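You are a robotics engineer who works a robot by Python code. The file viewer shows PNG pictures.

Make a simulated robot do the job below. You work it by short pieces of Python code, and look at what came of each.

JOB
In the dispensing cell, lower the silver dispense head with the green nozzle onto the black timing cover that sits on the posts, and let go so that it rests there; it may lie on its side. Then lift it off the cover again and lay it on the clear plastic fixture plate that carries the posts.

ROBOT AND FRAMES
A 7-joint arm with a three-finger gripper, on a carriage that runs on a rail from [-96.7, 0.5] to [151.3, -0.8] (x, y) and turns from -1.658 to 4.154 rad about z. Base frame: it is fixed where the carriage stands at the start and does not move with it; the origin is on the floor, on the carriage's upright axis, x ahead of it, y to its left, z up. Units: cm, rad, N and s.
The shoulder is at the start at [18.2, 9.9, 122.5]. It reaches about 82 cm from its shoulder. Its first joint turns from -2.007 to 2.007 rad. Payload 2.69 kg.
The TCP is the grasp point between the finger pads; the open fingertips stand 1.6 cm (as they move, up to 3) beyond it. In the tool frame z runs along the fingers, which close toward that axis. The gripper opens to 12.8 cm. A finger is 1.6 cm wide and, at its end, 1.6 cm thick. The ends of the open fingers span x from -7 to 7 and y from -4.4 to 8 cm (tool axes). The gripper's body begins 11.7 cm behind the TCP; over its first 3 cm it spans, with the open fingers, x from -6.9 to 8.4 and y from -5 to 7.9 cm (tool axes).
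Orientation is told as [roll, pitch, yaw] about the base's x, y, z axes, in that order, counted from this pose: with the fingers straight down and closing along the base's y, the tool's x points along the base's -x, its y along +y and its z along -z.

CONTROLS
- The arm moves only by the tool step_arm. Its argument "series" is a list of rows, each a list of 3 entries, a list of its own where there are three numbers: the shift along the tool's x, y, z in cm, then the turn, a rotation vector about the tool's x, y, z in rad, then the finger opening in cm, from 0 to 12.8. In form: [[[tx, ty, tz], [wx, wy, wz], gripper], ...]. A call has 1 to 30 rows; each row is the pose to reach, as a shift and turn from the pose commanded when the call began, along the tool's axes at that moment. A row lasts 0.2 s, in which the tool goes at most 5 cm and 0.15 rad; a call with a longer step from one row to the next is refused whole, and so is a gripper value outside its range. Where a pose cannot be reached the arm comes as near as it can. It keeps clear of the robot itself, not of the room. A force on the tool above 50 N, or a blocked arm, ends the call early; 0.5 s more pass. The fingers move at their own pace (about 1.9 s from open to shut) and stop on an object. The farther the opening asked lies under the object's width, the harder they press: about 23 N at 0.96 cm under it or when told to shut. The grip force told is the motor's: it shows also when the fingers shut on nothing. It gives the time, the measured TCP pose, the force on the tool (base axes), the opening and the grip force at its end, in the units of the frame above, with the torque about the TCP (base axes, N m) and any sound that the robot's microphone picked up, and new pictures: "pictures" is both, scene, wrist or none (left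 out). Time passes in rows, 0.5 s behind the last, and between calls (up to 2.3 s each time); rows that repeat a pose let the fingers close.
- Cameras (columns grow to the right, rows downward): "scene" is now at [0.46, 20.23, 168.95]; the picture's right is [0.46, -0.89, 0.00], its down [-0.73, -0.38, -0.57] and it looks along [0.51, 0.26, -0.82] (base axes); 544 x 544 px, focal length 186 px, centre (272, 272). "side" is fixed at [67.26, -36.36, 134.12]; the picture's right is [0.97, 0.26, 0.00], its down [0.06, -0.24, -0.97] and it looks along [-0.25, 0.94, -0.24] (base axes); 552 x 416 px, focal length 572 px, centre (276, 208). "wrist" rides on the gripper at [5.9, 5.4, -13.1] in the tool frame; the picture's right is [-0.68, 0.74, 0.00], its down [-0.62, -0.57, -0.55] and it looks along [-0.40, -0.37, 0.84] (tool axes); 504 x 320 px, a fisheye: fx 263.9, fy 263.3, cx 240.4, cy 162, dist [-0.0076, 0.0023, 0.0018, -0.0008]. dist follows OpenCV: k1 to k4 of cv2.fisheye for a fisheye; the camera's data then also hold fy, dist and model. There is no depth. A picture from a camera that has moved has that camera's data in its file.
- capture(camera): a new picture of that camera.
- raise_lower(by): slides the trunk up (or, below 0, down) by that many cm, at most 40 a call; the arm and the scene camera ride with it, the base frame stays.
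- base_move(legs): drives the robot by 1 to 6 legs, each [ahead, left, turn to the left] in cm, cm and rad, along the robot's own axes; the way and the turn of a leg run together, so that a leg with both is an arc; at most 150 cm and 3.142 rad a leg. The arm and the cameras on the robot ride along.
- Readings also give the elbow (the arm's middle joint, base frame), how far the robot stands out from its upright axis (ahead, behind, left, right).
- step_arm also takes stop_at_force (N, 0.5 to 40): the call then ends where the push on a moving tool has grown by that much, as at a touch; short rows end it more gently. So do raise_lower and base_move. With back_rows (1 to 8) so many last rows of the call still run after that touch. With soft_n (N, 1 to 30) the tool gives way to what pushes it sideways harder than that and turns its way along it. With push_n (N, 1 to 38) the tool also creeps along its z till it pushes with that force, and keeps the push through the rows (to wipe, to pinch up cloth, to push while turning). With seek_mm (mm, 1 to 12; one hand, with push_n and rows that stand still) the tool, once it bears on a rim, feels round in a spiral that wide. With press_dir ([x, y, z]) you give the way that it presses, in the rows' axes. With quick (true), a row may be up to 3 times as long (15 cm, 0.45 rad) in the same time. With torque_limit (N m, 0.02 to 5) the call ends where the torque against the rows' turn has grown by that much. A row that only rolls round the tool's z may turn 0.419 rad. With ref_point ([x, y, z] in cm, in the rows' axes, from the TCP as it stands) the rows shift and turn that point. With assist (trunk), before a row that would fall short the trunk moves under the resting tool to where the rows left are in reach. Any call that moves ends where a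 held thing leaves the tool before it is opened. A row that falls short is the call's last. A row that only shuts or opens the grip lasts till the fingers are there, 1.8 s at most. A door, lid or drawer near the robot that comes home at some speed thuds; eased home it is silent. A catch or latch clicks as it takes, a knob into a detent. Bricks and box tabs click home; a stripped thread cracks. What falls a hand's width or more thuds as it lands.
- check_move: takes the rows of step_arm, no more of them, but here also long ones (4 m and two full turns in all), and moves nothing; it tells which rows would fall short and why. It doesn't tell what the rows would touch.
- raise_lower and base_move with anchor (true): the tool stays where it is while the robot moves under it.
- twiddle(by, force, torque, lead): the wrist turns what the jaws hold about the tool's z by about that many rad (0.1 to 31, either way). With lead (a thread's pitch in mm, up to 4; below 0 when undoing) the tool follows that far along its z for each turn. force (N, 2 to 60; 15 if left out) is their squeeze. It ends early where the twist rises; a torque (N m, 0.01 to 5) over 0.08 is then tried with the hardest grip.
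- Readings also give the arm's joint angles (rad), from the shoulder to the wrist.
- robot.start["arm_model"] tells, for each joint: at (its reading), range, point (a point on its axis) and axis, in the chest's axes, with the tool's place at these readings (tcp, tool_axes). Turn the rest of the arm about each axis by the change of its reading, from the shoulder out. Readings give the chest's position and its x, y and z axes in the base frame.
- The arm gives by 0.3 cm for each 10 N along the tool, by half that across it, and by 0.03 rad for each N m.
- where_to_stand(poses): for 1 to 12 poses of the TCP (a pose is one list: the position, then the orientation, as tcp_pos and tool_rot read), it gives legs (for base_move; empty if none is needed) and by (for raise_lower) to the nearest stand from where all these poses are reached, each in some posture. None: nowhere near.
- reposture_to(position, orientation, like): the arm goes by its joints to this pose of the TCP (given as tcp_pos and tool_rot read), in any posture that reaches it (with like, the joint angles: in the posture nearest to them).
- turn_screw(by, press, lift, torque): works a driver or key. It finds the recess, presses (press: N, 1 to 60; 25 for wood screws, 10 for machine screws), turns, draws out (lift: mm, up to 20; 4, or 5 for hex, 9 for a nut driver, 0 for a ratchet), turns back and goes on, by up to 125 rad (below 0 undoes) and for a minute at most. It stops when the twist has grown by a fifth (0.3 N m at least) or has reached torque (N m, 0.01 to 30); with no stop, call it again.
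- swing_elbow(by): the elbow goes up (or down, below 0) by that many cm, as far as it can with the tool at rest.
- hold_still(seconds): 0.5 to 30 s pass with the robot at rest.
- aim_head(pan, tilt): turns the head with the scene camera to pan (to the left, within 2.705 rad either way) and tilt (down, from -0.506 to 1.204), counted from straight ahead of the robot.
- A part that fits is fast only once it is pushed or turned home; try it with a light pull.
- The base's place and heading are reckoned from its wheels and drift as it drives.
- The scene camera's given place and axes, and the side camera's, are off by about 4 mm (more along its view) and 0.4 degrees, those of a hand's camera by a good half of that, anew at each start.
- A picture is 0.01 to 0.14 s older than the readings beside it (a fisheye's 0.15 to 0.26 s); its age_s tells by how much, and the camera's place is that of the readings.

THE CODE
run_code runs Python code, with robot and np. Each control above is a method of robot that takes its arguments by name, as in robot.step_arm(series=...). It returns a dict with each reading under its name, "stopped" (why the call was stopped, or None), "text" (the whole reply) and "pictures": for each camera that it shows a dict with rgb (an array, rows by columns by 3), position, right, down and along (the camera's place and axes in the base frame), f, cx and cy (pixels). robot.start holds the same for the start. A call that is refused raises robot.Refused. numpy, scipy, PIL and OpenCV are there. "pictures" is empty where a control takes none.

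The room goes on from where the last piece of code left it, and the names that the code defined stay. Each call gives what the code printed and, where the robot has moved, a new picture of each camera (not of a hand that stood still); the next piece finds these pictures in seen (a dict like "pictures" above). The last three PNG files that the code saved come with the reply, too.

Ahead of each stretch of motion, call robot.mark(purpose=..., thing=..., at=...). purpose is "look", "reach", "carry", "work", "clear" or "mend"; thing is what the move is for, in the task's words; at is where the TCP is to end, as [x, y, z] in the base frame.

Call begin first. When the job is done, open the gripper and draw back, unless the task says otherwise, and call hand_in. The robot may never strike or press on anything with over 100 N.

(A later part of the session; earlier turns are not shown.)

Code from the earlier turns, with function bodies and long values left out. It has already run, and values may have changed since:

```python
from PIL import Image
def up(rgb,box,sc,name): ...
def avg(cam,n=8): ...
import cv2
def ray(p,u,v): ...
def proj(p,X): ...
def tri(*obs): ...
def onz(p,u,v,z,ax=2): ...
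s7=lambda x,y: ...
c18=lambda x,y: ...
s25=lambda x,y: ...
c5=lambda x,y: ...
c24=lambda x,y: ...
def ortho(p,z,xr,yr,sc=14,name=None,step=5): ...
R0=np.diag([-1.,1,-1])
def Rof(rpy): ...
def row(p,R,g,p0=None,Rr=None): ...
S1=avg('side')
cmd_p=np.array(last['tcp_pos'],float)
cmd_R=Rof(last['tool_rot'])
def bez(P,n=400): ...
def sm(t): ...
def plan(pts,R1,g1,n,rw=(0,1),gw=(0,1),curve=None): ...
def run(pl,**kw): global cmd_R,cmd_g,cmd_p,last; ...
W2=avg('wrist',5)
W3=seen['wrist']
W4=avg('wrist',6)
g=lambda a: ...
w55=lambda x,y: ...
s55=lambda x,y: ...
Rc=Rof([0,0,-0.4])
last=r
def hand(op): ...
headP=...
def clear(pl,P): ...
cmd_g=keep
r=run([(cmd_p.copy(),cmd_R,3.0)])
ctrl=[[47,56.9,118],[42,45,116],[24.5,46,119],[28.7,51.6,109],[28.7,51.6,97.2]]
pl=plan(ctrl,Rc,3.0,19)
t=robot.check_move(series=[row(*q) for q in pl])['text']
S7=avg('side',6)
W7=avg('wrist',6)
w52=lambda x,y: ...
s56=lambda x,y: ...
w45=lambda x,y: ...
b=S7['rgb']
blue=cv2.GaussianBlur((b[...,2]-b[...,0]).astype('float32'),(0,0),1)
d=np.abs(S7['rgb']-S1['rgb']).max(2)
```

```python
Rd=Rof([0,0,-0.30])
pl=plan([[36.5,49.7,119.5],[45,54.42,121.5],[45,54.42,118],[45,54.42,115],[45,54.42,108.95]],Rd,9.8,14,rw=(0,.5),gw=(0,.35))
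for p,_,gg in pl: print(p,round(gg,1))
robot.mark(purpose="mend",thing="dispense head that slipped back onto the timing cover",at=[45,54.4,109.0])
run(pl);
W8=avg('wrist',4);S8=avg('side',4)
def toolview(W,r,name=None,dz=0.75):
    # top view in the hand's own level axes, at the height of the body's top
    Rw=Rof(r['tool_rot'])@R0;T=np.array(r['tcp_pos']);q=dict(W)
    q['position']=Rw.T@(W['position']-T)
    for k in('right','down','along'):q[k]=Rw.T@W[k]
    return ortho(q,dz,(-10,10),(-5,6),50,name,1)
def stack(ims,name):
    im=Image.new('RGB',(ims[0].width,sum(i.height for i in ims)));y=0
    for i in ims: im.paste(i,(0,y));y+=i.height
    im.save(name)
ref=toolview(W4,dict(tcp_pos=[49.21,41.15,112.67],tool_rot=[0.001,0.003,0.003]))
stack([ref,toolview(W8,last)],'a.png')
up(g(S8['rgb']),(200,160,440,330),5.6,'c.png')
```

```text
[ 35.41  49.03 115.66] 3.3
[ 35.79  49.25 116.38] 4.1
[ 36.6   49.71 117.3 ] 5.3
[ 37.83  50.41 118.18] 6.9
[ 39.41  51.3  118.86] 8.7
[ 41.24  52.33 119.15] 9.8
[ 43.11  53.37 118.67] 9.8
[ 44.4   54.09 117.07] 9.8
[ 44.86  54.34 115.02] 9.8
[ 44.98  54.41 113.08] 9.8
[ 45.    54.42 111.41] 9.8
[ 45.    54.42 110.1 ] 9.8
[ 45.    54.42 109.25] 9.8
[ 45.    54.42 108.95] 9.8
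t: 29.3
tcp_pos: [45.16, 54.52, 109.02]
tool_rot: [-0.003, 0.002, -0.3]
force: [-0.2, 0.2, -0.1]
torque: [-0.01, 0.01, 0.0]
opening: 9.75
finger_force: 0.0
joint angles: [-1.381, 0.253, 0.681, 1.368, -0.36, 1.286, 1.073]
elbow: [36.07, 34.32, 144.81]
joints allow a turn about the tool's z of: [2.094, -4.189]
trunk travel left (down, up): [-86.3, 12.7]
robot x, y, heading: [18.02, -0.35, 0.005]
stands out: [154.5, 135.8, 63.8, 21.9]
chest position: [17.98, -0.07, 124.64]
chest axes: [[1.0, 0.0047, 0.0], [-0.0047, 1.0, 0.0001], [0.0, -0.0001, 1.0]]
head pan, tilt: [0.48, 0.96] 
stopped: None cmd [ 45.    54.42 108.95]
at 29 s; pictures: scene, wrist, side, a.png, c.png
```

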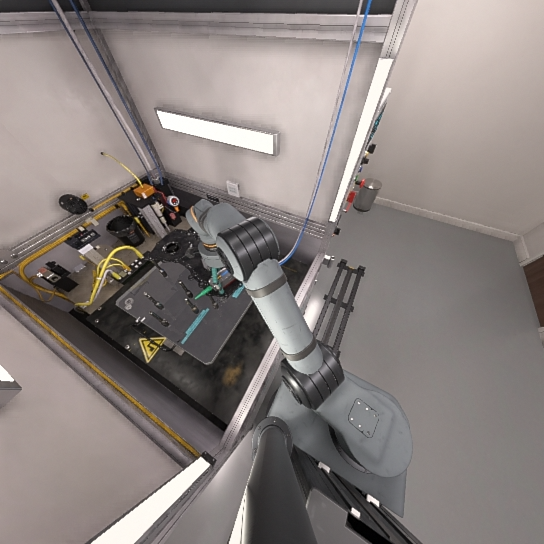

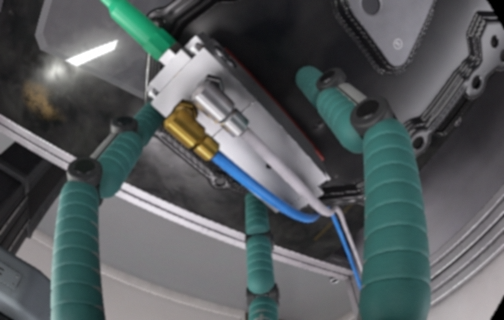

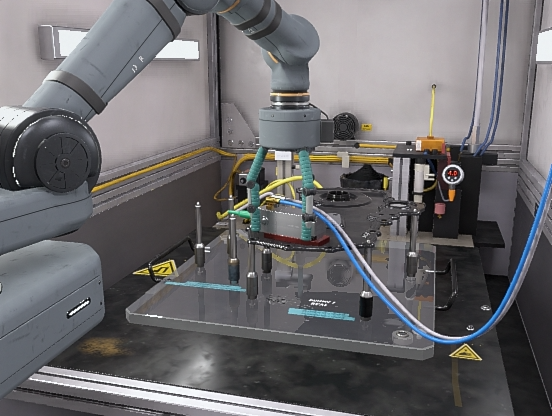

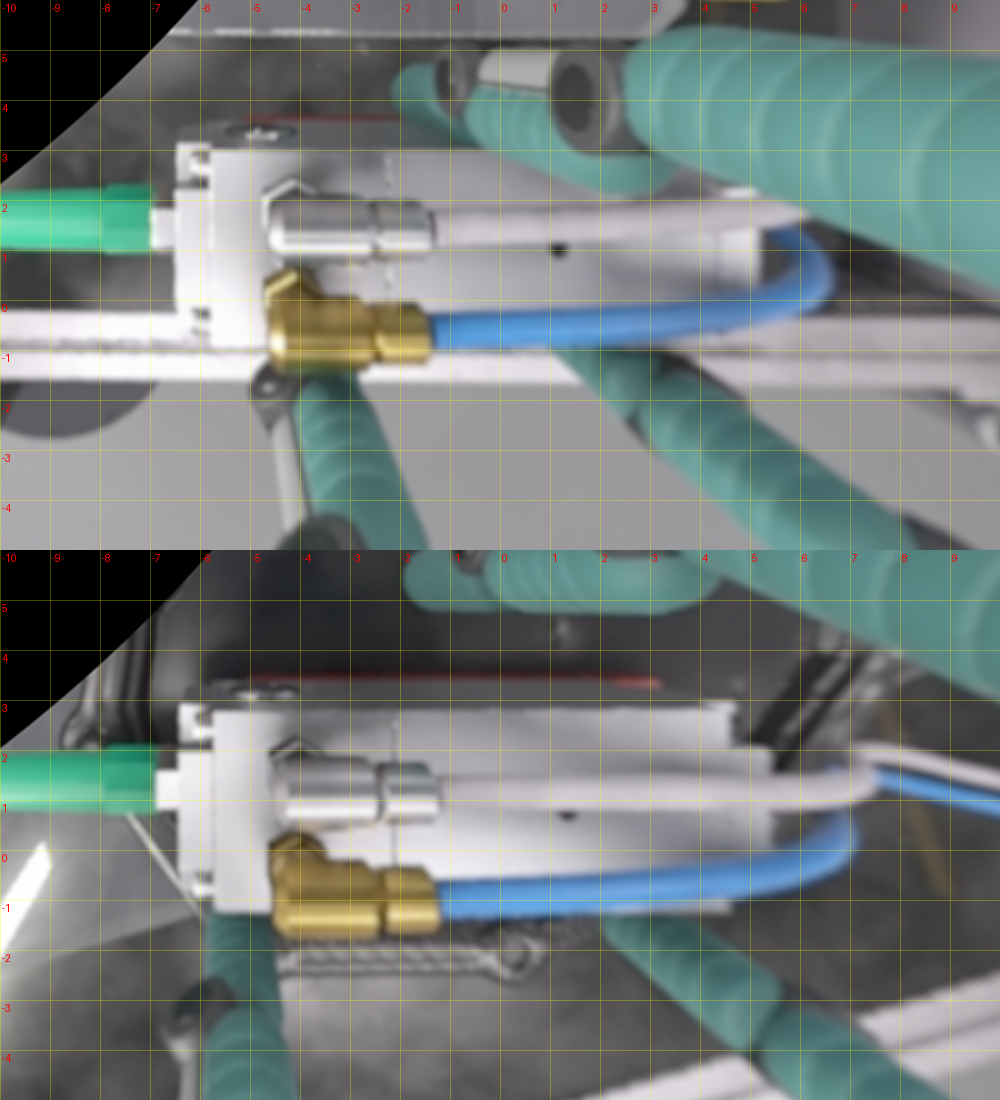

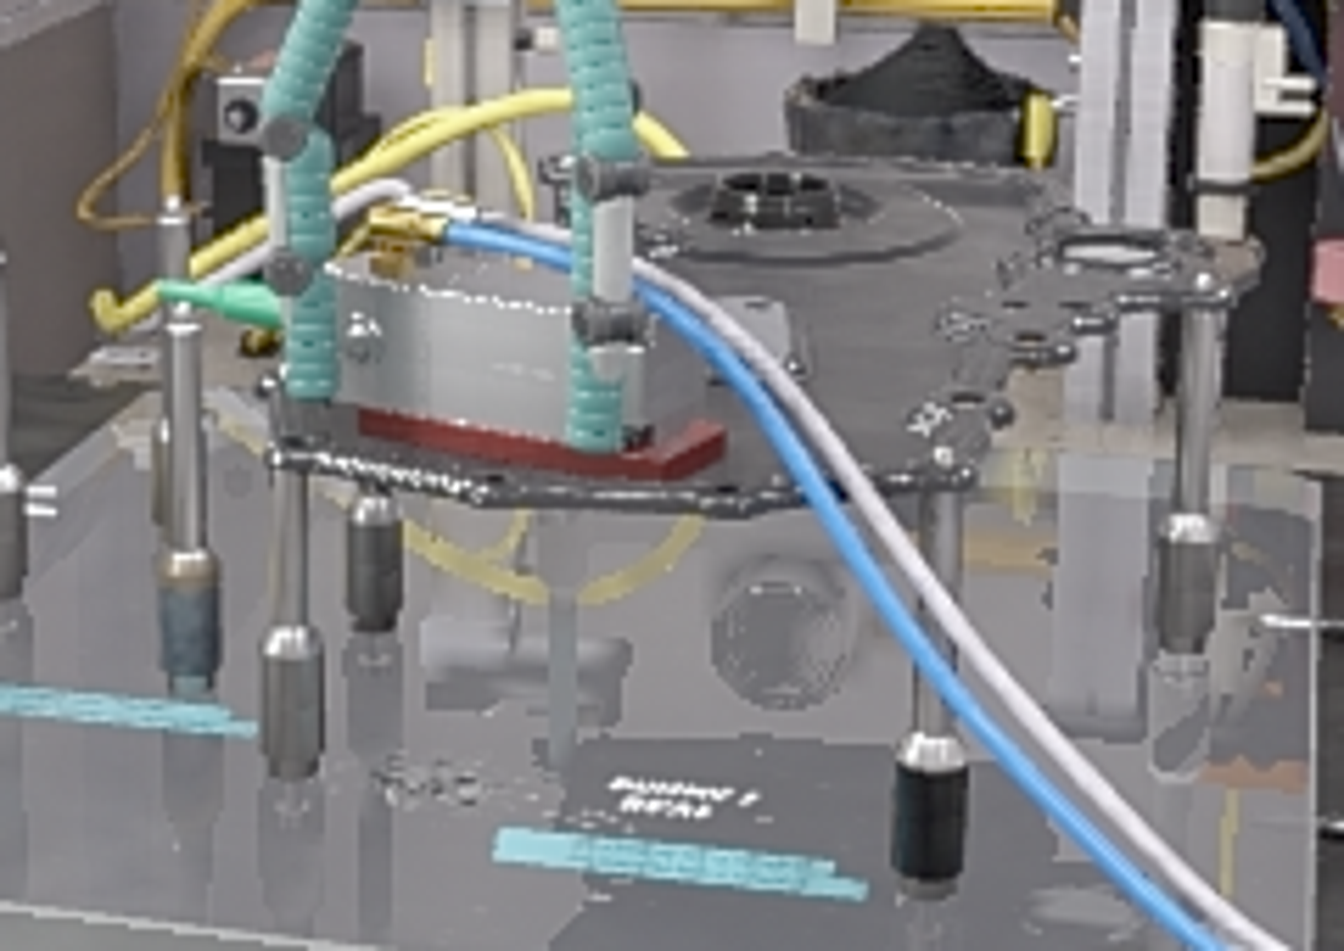

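```python
robot.mark(purpose="mend",thing="dispense head, gripped anew and lifted off the timing cover",at=[45,54.3,111.4])
q=cmd_p+(Rd@R0)@np.array([0.05,-0.2,-0.15])
r=run([(q,Rd,9.0),(q,Rd,0.0)])
assert 5.4<r['opening']<6.1 and r['finger_force']>18 and not r['stopped']
W9=avg('wrist',3);v9=toolview(W9,last)
pl=plan([cmd_p+[0,0,2.6]],Rd,0.0,7)
run(pl,stop_at_force=14)
W10=avg('wrist',3);S10=avg('side',3)
stack([v9,toolview(W10,last)],'a.png')
up(g(S10['rgb']),(200,160,440,330),5.6,'c.png')
```

```text
t: 30.8
tcp_pos: [45.23, 54.4, 108.95]
tool_rot: [0.003, -0.002, -0.297]
force: [-0.7, 1.6, 2.7]
torque: [0.03, -0.01, 0.01]
opening: 5.85
finger_force: 22.8
joint angles: [-1.384, 0.26, 0.672, 1.393, -0.351, 1.264, 1.079]
elbow: [35.74, 34.21, 144.97]
joints allow a turn about the tool's z of: [2.094, -4.189]
trunk travel left (down, up): [-86.3, 12.7]
robot x, y, heading: [18.02, -0.35, 0.005]
stands out: [154.5, 135.8, 63.6, 21.9]
chest position: [17.97, -0.04, 124.64]
chest axes: [[1.0, 0.0048, 0.0001], [-0.0048, 1.0, -0.0002], [-0.0001, 0.0002, 1.0]]
head pan, tilt: [0.48, 0.96] 
stopped: None cmd [ 44.99  54.21 108.8 ]
t: 32.6
tcp_pos: [45.08, 54.37, 111.3]
tool_rot: [0.001, -0.001, -0.298]
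force: [0.1, -0.2, -6.6]
torque: [-0.08, -0.01, 0.03]
opening: 5.85
finger_force: 23.0
joint angles: [-1.367, 0.234, 0.641, 1.339, -0.391, 1.372, 1.049]
elbow: [35.63, 33.29, 145.41]
joints allow a turn about the tool's z of: [2.094, -4.189]
trunk travel left (down, up): [-86.3, 12.7]
robot x, y, heading: [18.02, -0.35, 0.005]
stands out: [154.5, 135.8, 63.6, 21.8]
chest position: [18.04, -0.09, 124.51]
chest axes: [[1.0, 0.0047, -0.0004], [-0.0047, 1.0, -0.0006], [0.0004, 0.0006, 1.0]]
head pan, tilt: [0.48, 0.96] 
stopped: None cmd [ 44.99  54.21 111.4 ]
at 33 s; pictures: scene, wrist, side, a.png, c.png
```

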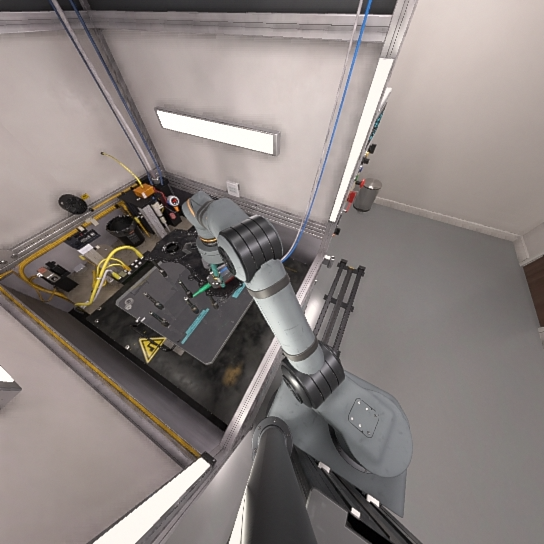

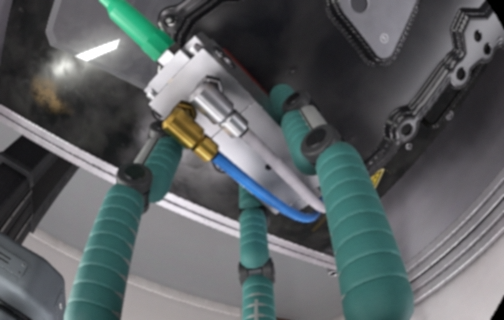

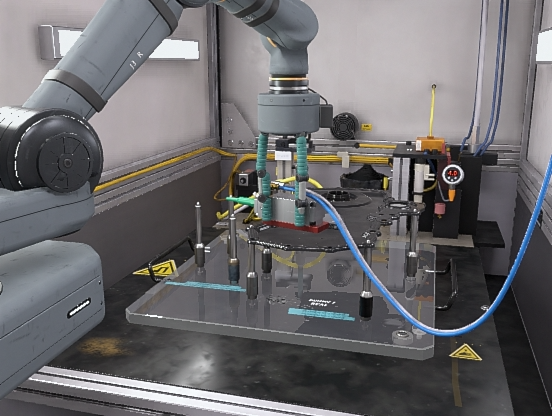

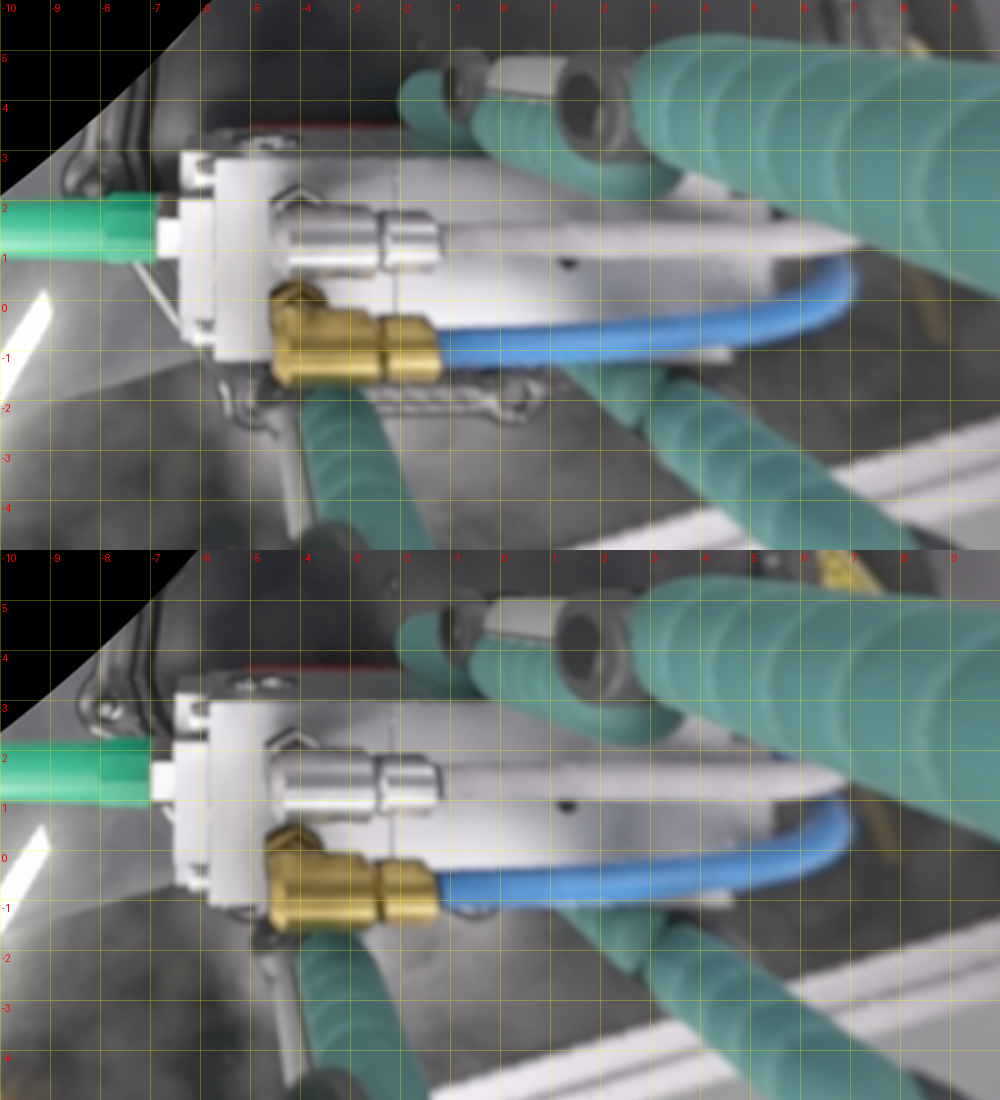

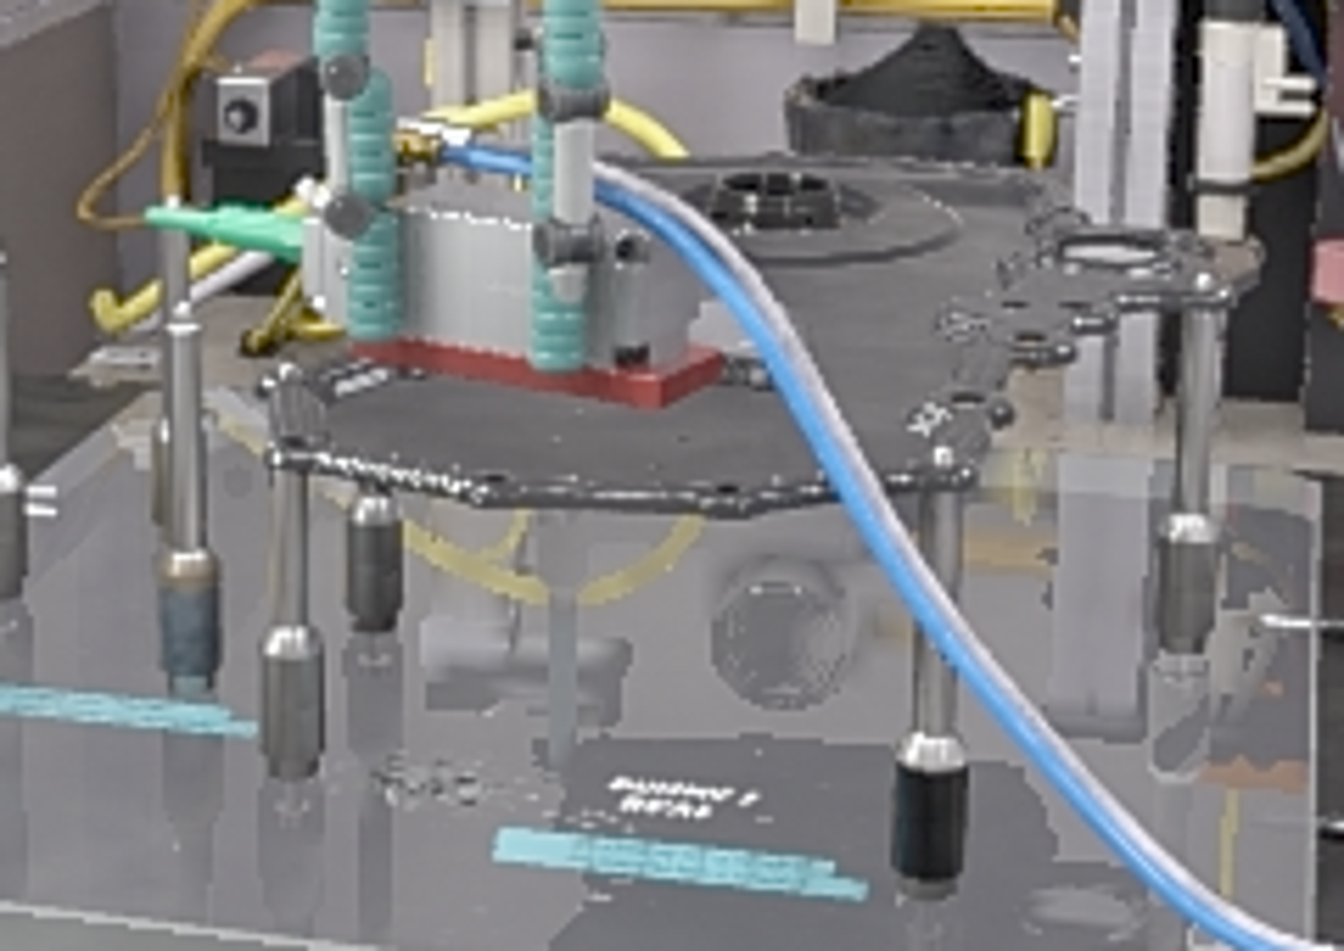

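```python
Re=Rof([0,0,-0.38])
ctrl=[[44,53,114],[36,47,114],[24.5,47,116.5],[28.7,51.6,108],[28.7,51.6,97.1]]
pl=plan(ctrl,Re,0.0,24,rw=(0,.5))
c=clear(pl,headP);print(c);assert c.min()>1.2
t=robot.check_move(series=[row(*q) for q in pl])['text'];assert 'every row' in t
robot.mark(purpose="carry",thing="dispense head onto the clear plastic fixture plate",at=[28.7,51.6,96.2])
run(pl)
W11=avg('wrist',3);S11=avg('side',3)
ortho(W11,92.1,(12,48),(40,64),34,'a.png',2)
up(g(S11['rgb']),(100,170,340,370),5.2,'c.png')
```

```text
[1.64 1.78 1.89 2.09 2.44 2.79 3.43 3.82 3.87 3.75 3.46 2.95 2.56 2.89 3.07 3.07 2.91 2.93 3.62 4.52 5.03 5.   4.99 4.99]
t: 37.9
tcp_pos: [28.87, 51.59, 97.12]
tool_rot: [-0.002, 0.001, -0.379]
force: [-0.5, 1.2, -6.4]
torque: [-0.1, -0.01, -0.03]
opening: 5.85
finger_force: 22.6
joint angles: [-1.679, 0.295, 0.735, 1.878, -0.157, 0.613, 1.611]
elbow: [26.5, 37.41, 143.56]
joints allow a turn about the tool's z of: [1.047, -4.887]
trunk travel left (down, up): [-86.3, 12.7]
robot x, y, heading: [18.02, -0.35, 0.005]
stands out: [154.5, 135.8, 61.4, 21.9]
chest position: [18.01, -0.09, 124.53]
chest axes: [[1.0, 0.0047, -0.0001], [-0.0047, 1.0, -0.0006], [0.0001, 0.0006, 1.0]]
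head pan, tilt: [0.48, 0.96] 
stopped: None cmd [28.7 51.6 97.1]
at 38 s; pictures: scene, wrist, side, a.png, c.png
```

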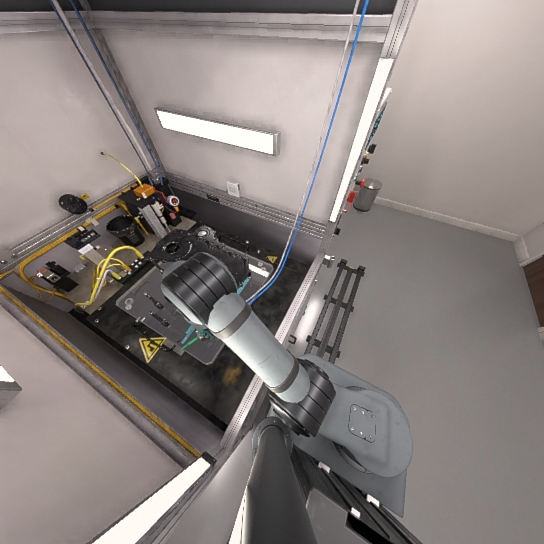

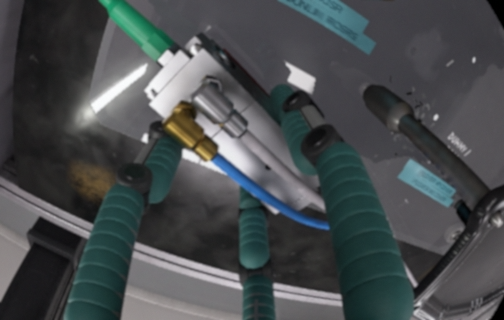

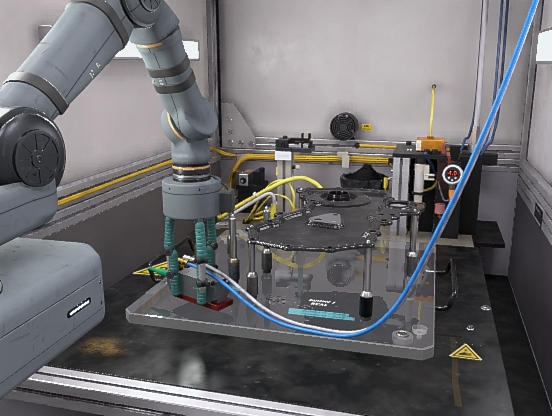

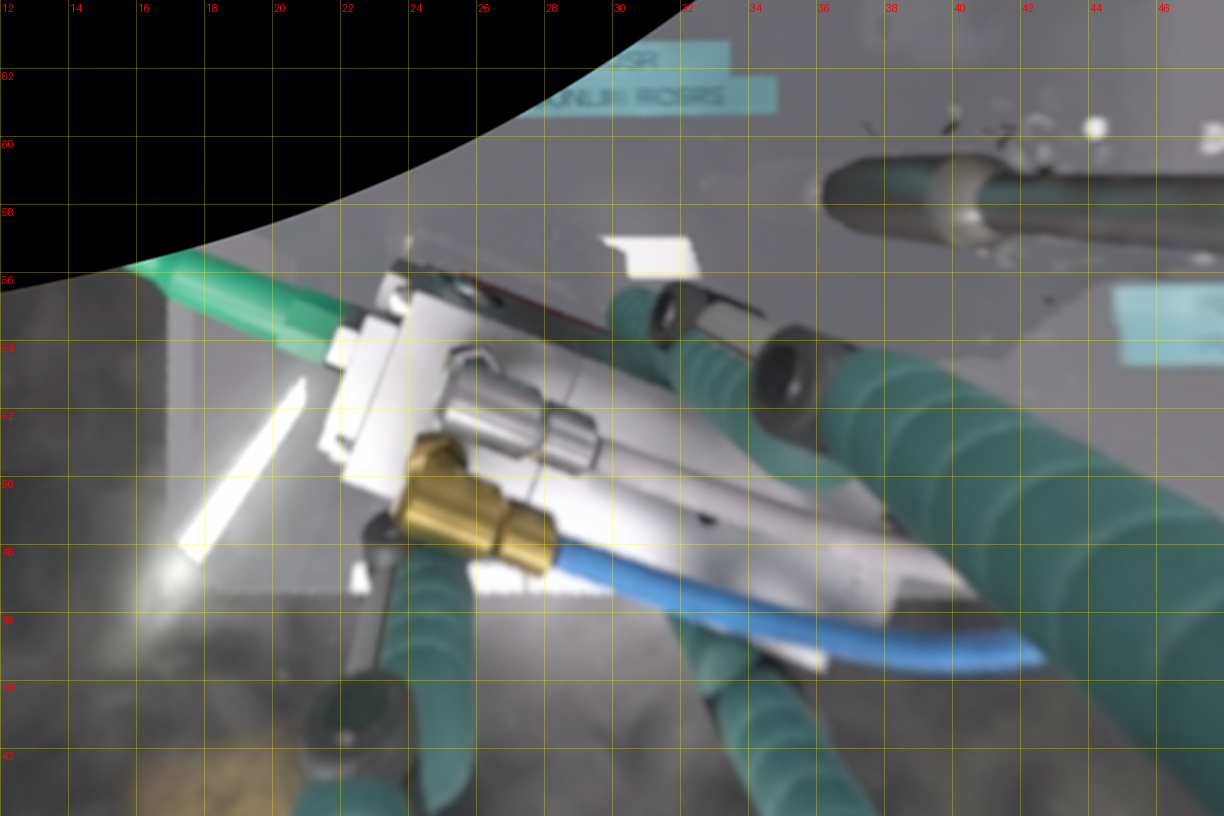

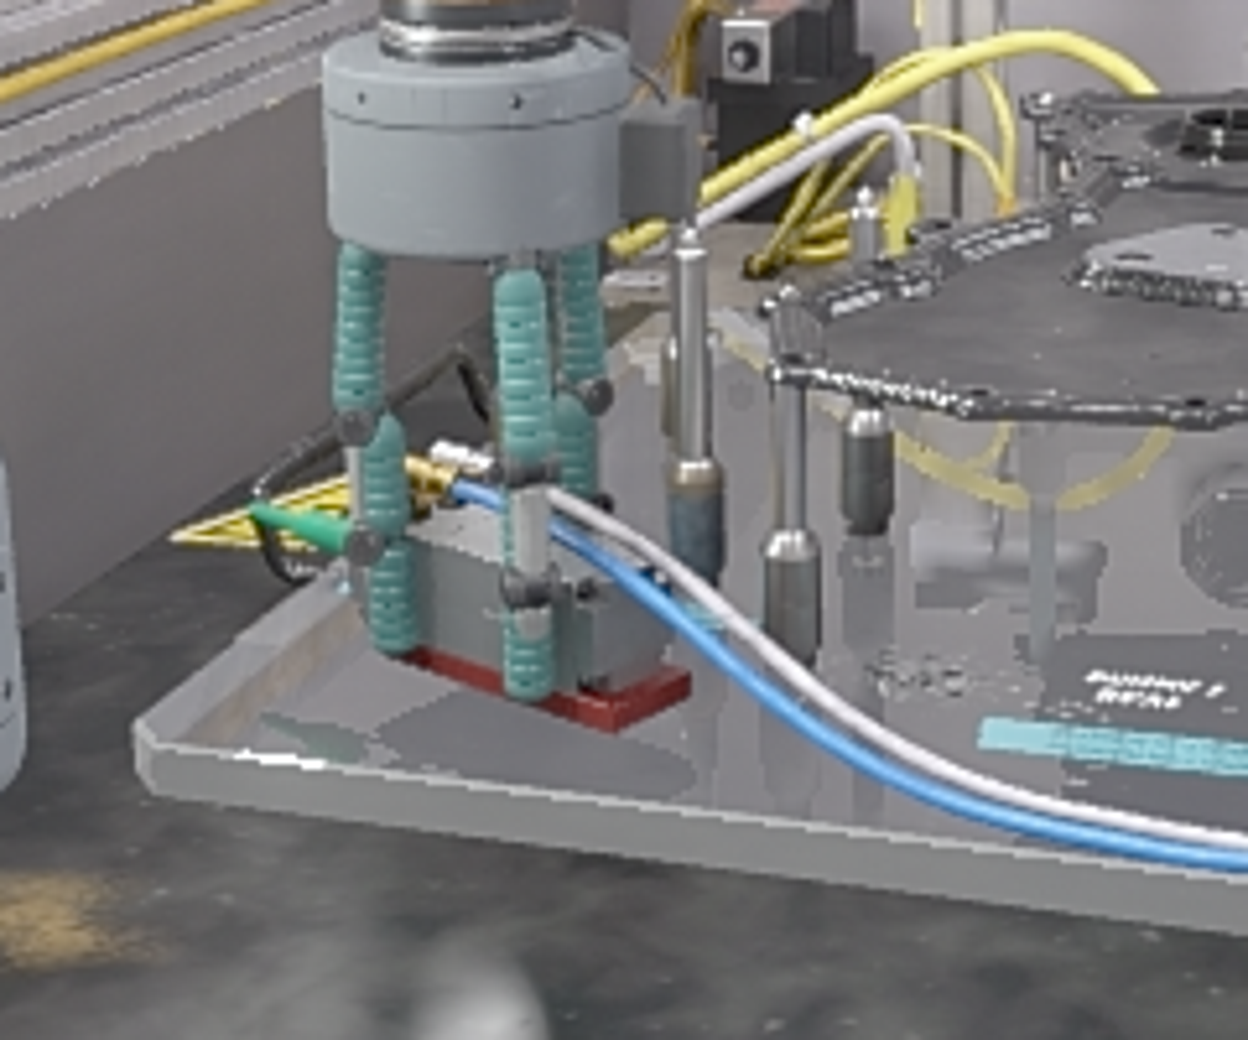

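```python
robot.mark(purpose="carry",thing="dispense head onto the clear plastic fixture plate",at=[29.6,52.1,96.1])
pl=[(cmd_p+np.array([0.8,0.5,0])*sm(i/3)-[0,0,0.15*i],cmd_R,0.0) for i in range(1,14)]
run(pl,stop_at_force=4.5);
```

```text
t: 40.3
tcp_pos: [29.53, 52.21, 96.08]
tool_rot: [-0.002, 0.001, -0.379]
force: [0.7, 0.2, -5.2]
torque: [0.0, 0.01, 0.0]
opening: 5.85
finger_force: 22.5
joint angles: [-1.663, 0.291, 0.78, 1.845, -0.154, 0.6, 1.602]
elbow: [26.72, 37.77, 142.76]
joints allow a turn about the tool's z of: [1.222, -4.887]
trunk travel left (down, up): [-86.3, 12.7]
robot x, y, heading: [18.02, -0.35, 0.005]
stands out: [154.5, 135.8, 61.9, 21.9]
chest position: [18.01, -0.11, 124.53]
chest axes: [[1.0, 0.0047, -0.0001], [-0.0047, 1.0, -0.0004], [0.0001, 0.0004, 1.0]]
head pan, tilt: [0.48, 0.96]
stopped in row 9: the force on the tool changed by as much as was asked; the commanded pose now lies on the row's line, as far along as the tool got 
stopped: stopped in row 9: the force on the tool changed by as much as was asked; the commanded pose now lies on the row's line, as far along as the tool got cmd [29.53 52.21 96.08]
at 40 s; pictures: scene, wrist, side
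```

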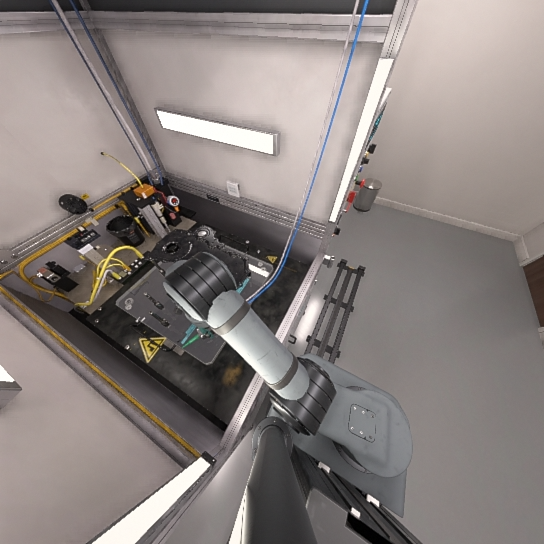

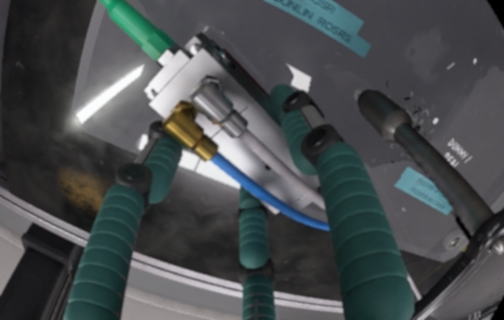

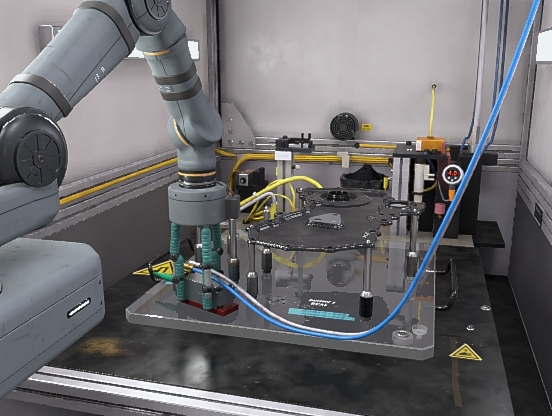

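```python
robot.mark(purpose="clear",thing="dispense head on the clear plastic fixture plate",at=[33,41,120])
q=cmd_p-[0,0,0.15]
pre=[(q,cmd_R,0.0),(q,cmd_R,9.5)]
keep=cmd_g;cmd_g=9.5
up_=plan(None,cmd_R,12.8,13,gw=(.6,.95),curve=bez([q,q+[0,0,10],q+[0,0,17],q+[0,-1,22],[33,41,120]]));cmd_g=keep
c=np.array([clear([x],hand(x[2]))[0] for x in up_]);print(c,[x[0].round(1).tolist() for x in up_[:7]]);assert c.min()>1.3
t=robot.check_move(series=[row(*x) for x in pre+up_])['text'];print(t);assert 'every row' in t
run(pre+up_)
W12=avg('wrist',4);S12=avg('side',5)
ortho(W12,92.1,(10,70),(34,66),20,'a.png',2)
up(g(S12['rgb']),(100,160,480,380),3.6,'c.png')
d=np.abs(S12['rgb']-S1['rgb']).max(2);up(np.clip(d*4,0,255),(100,100,552,416),3,'b.png')
```

```text
[ 2.7   2.7   2.7   2.7   2.71  3.    4.53  7.05  9.32 10.56 11.12 11.57 11.76] [[29.5, 52.2, 96.4], [29.5, 52.2, 97.9], [29.5, 52.2, 100.0], [29.5, 52.2, 102.8], [29.6, 52.1, 105.9], [29.6, 51.8, 109.3], [29.8, 51.0, 112.7]]
every row is in reach
t: 44.3
tcp_pos: [32.96, 40.74, 119.91]
tool_rot: [0.0, 0.004, -0.378]
force: [-1.3, -0.4, 0.1]
torque: [-0.01, 0.0, 0.01]
opening: 12.81
finger_force: 0.1
joint angles: [-1.487, 0.223, -0.003, 1.957, -0.398, 1.407, 1.243]
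elbow: [26.14, 18.78, 153.33]
joints allow a turn about the tool's z of: [1.92, -4.538]
trunk travel left (down, up): [-86.3, 12.7]
robot x, y, heading: [18.02, -0.35, 0.005]
stands out: [154.5, 135.8, 50.5, 21.8]
chest position: [17.97, -0.01, 124.59]
chest axes: [[1.0, 0.0047, -0.0001], [-0.0047, 1.0, -0.0001], [0.0001, 0.0001, 1.0]]
head pan, tilt: [0.48, 0.96] 
stopped: None cmd [ 33.  41. 120.]
at 44 s; pictures: scene, wrist, side, a.png, c.png, b.png
```

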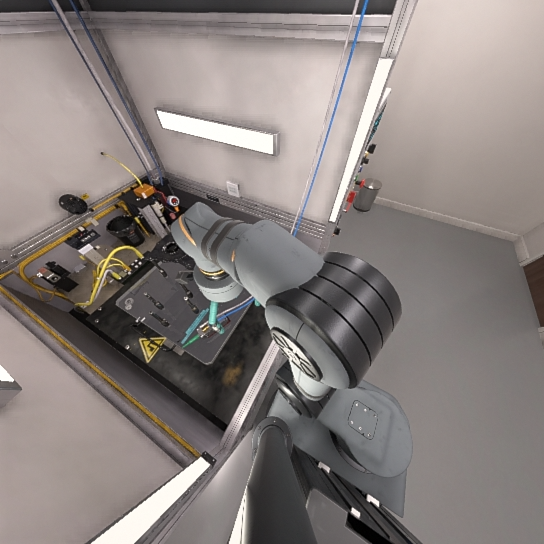

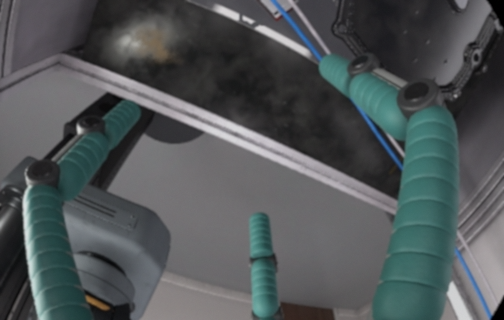

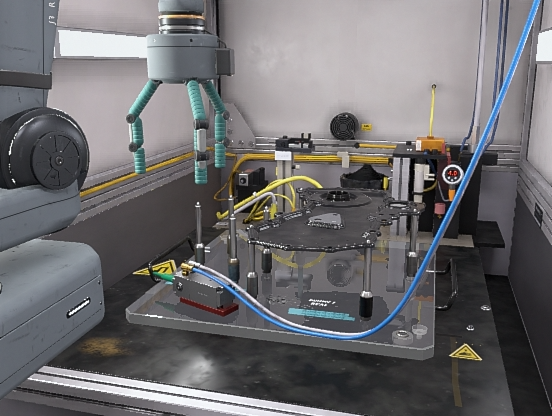

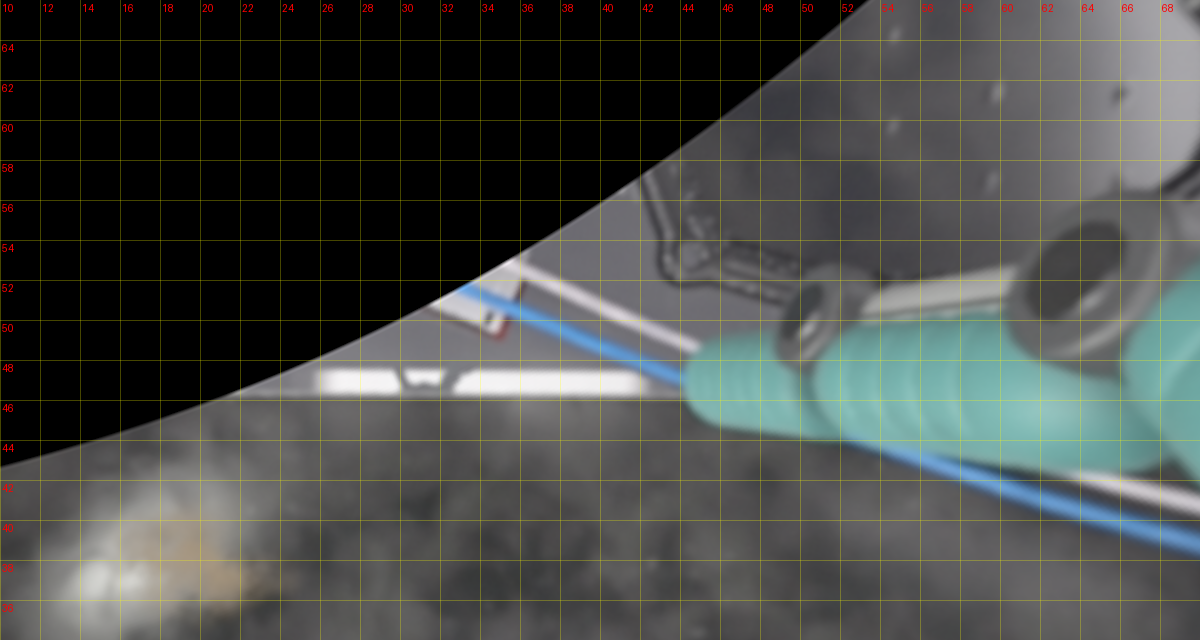

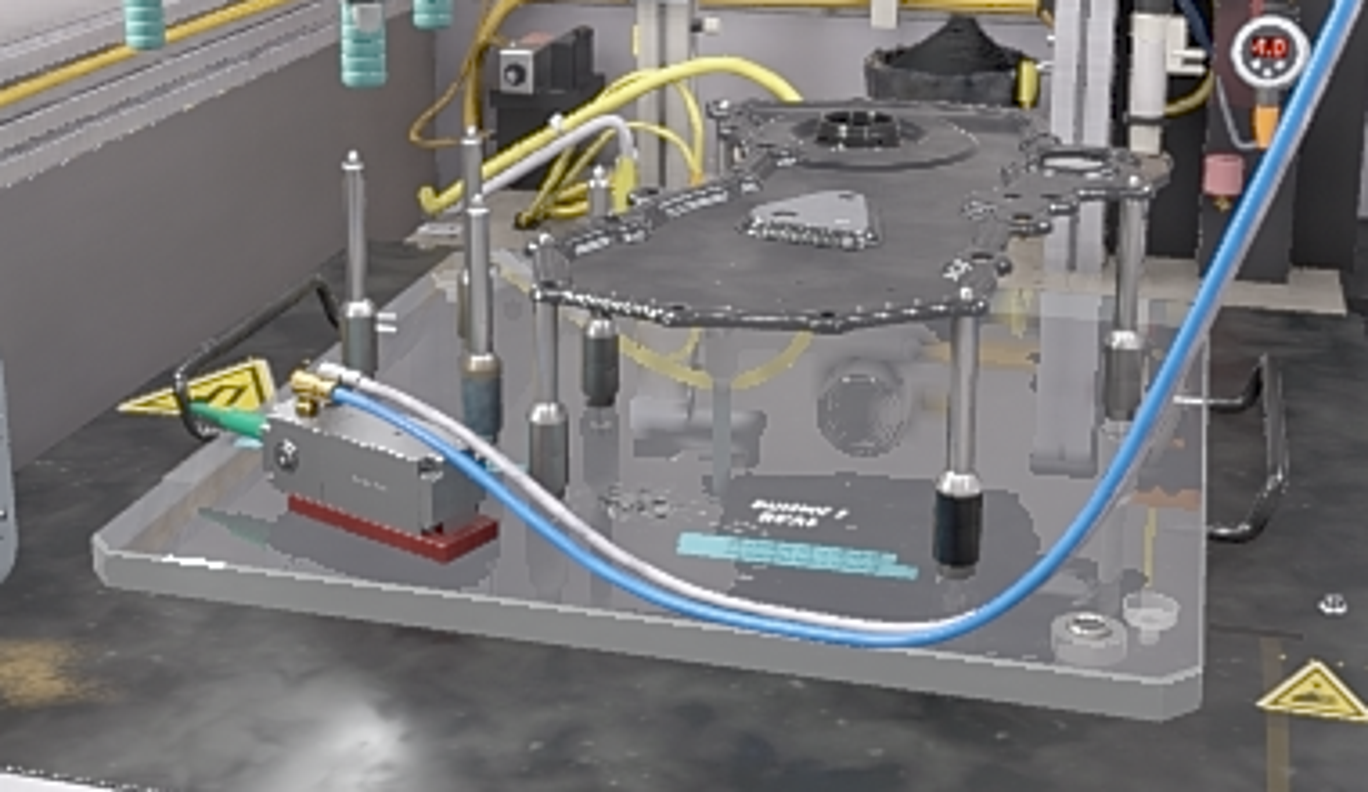

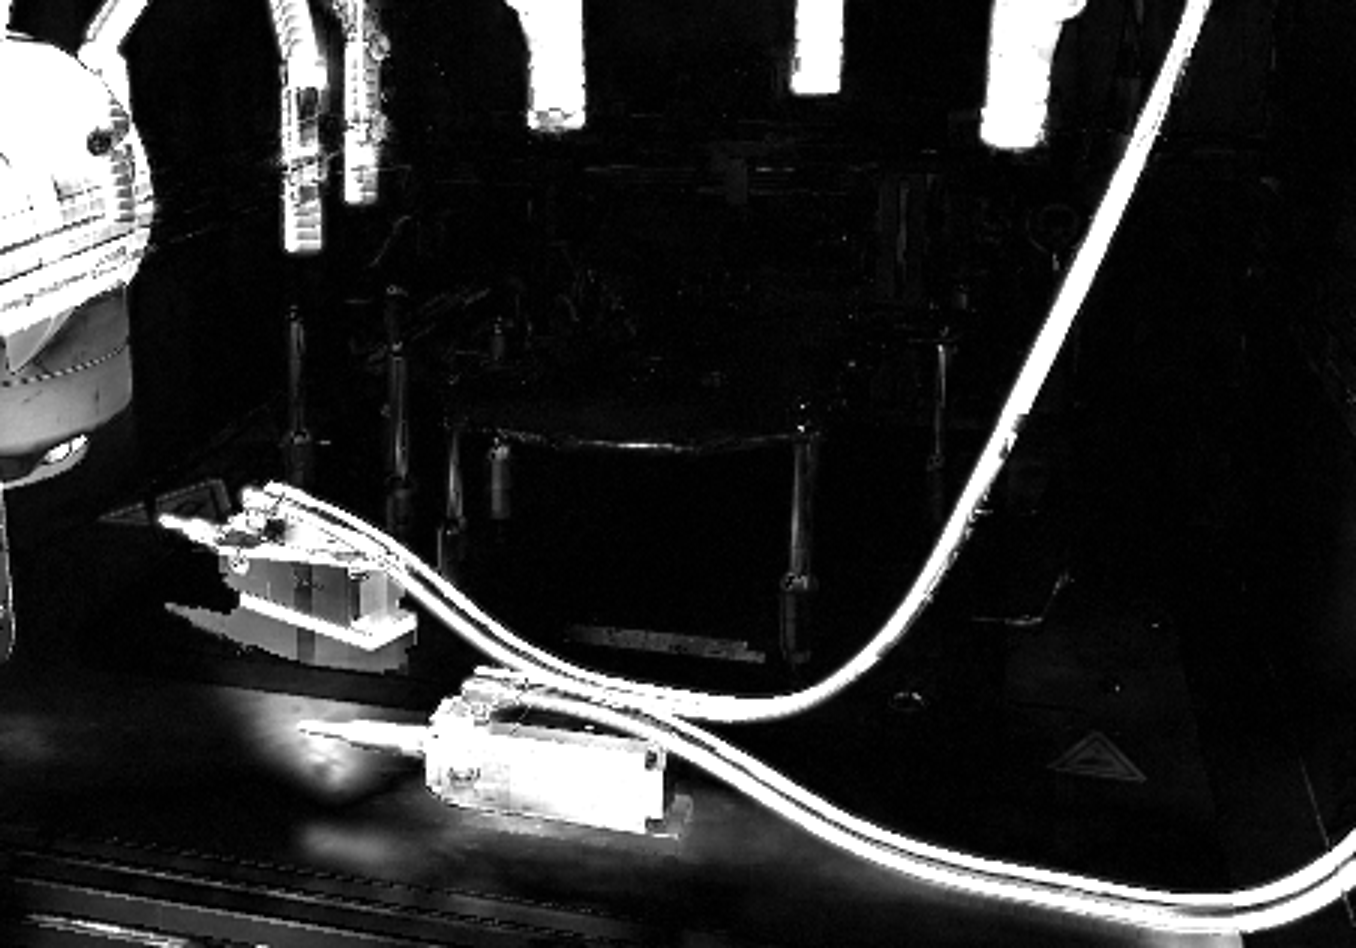

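Request:
hand_in()

```text
Handed in.
```

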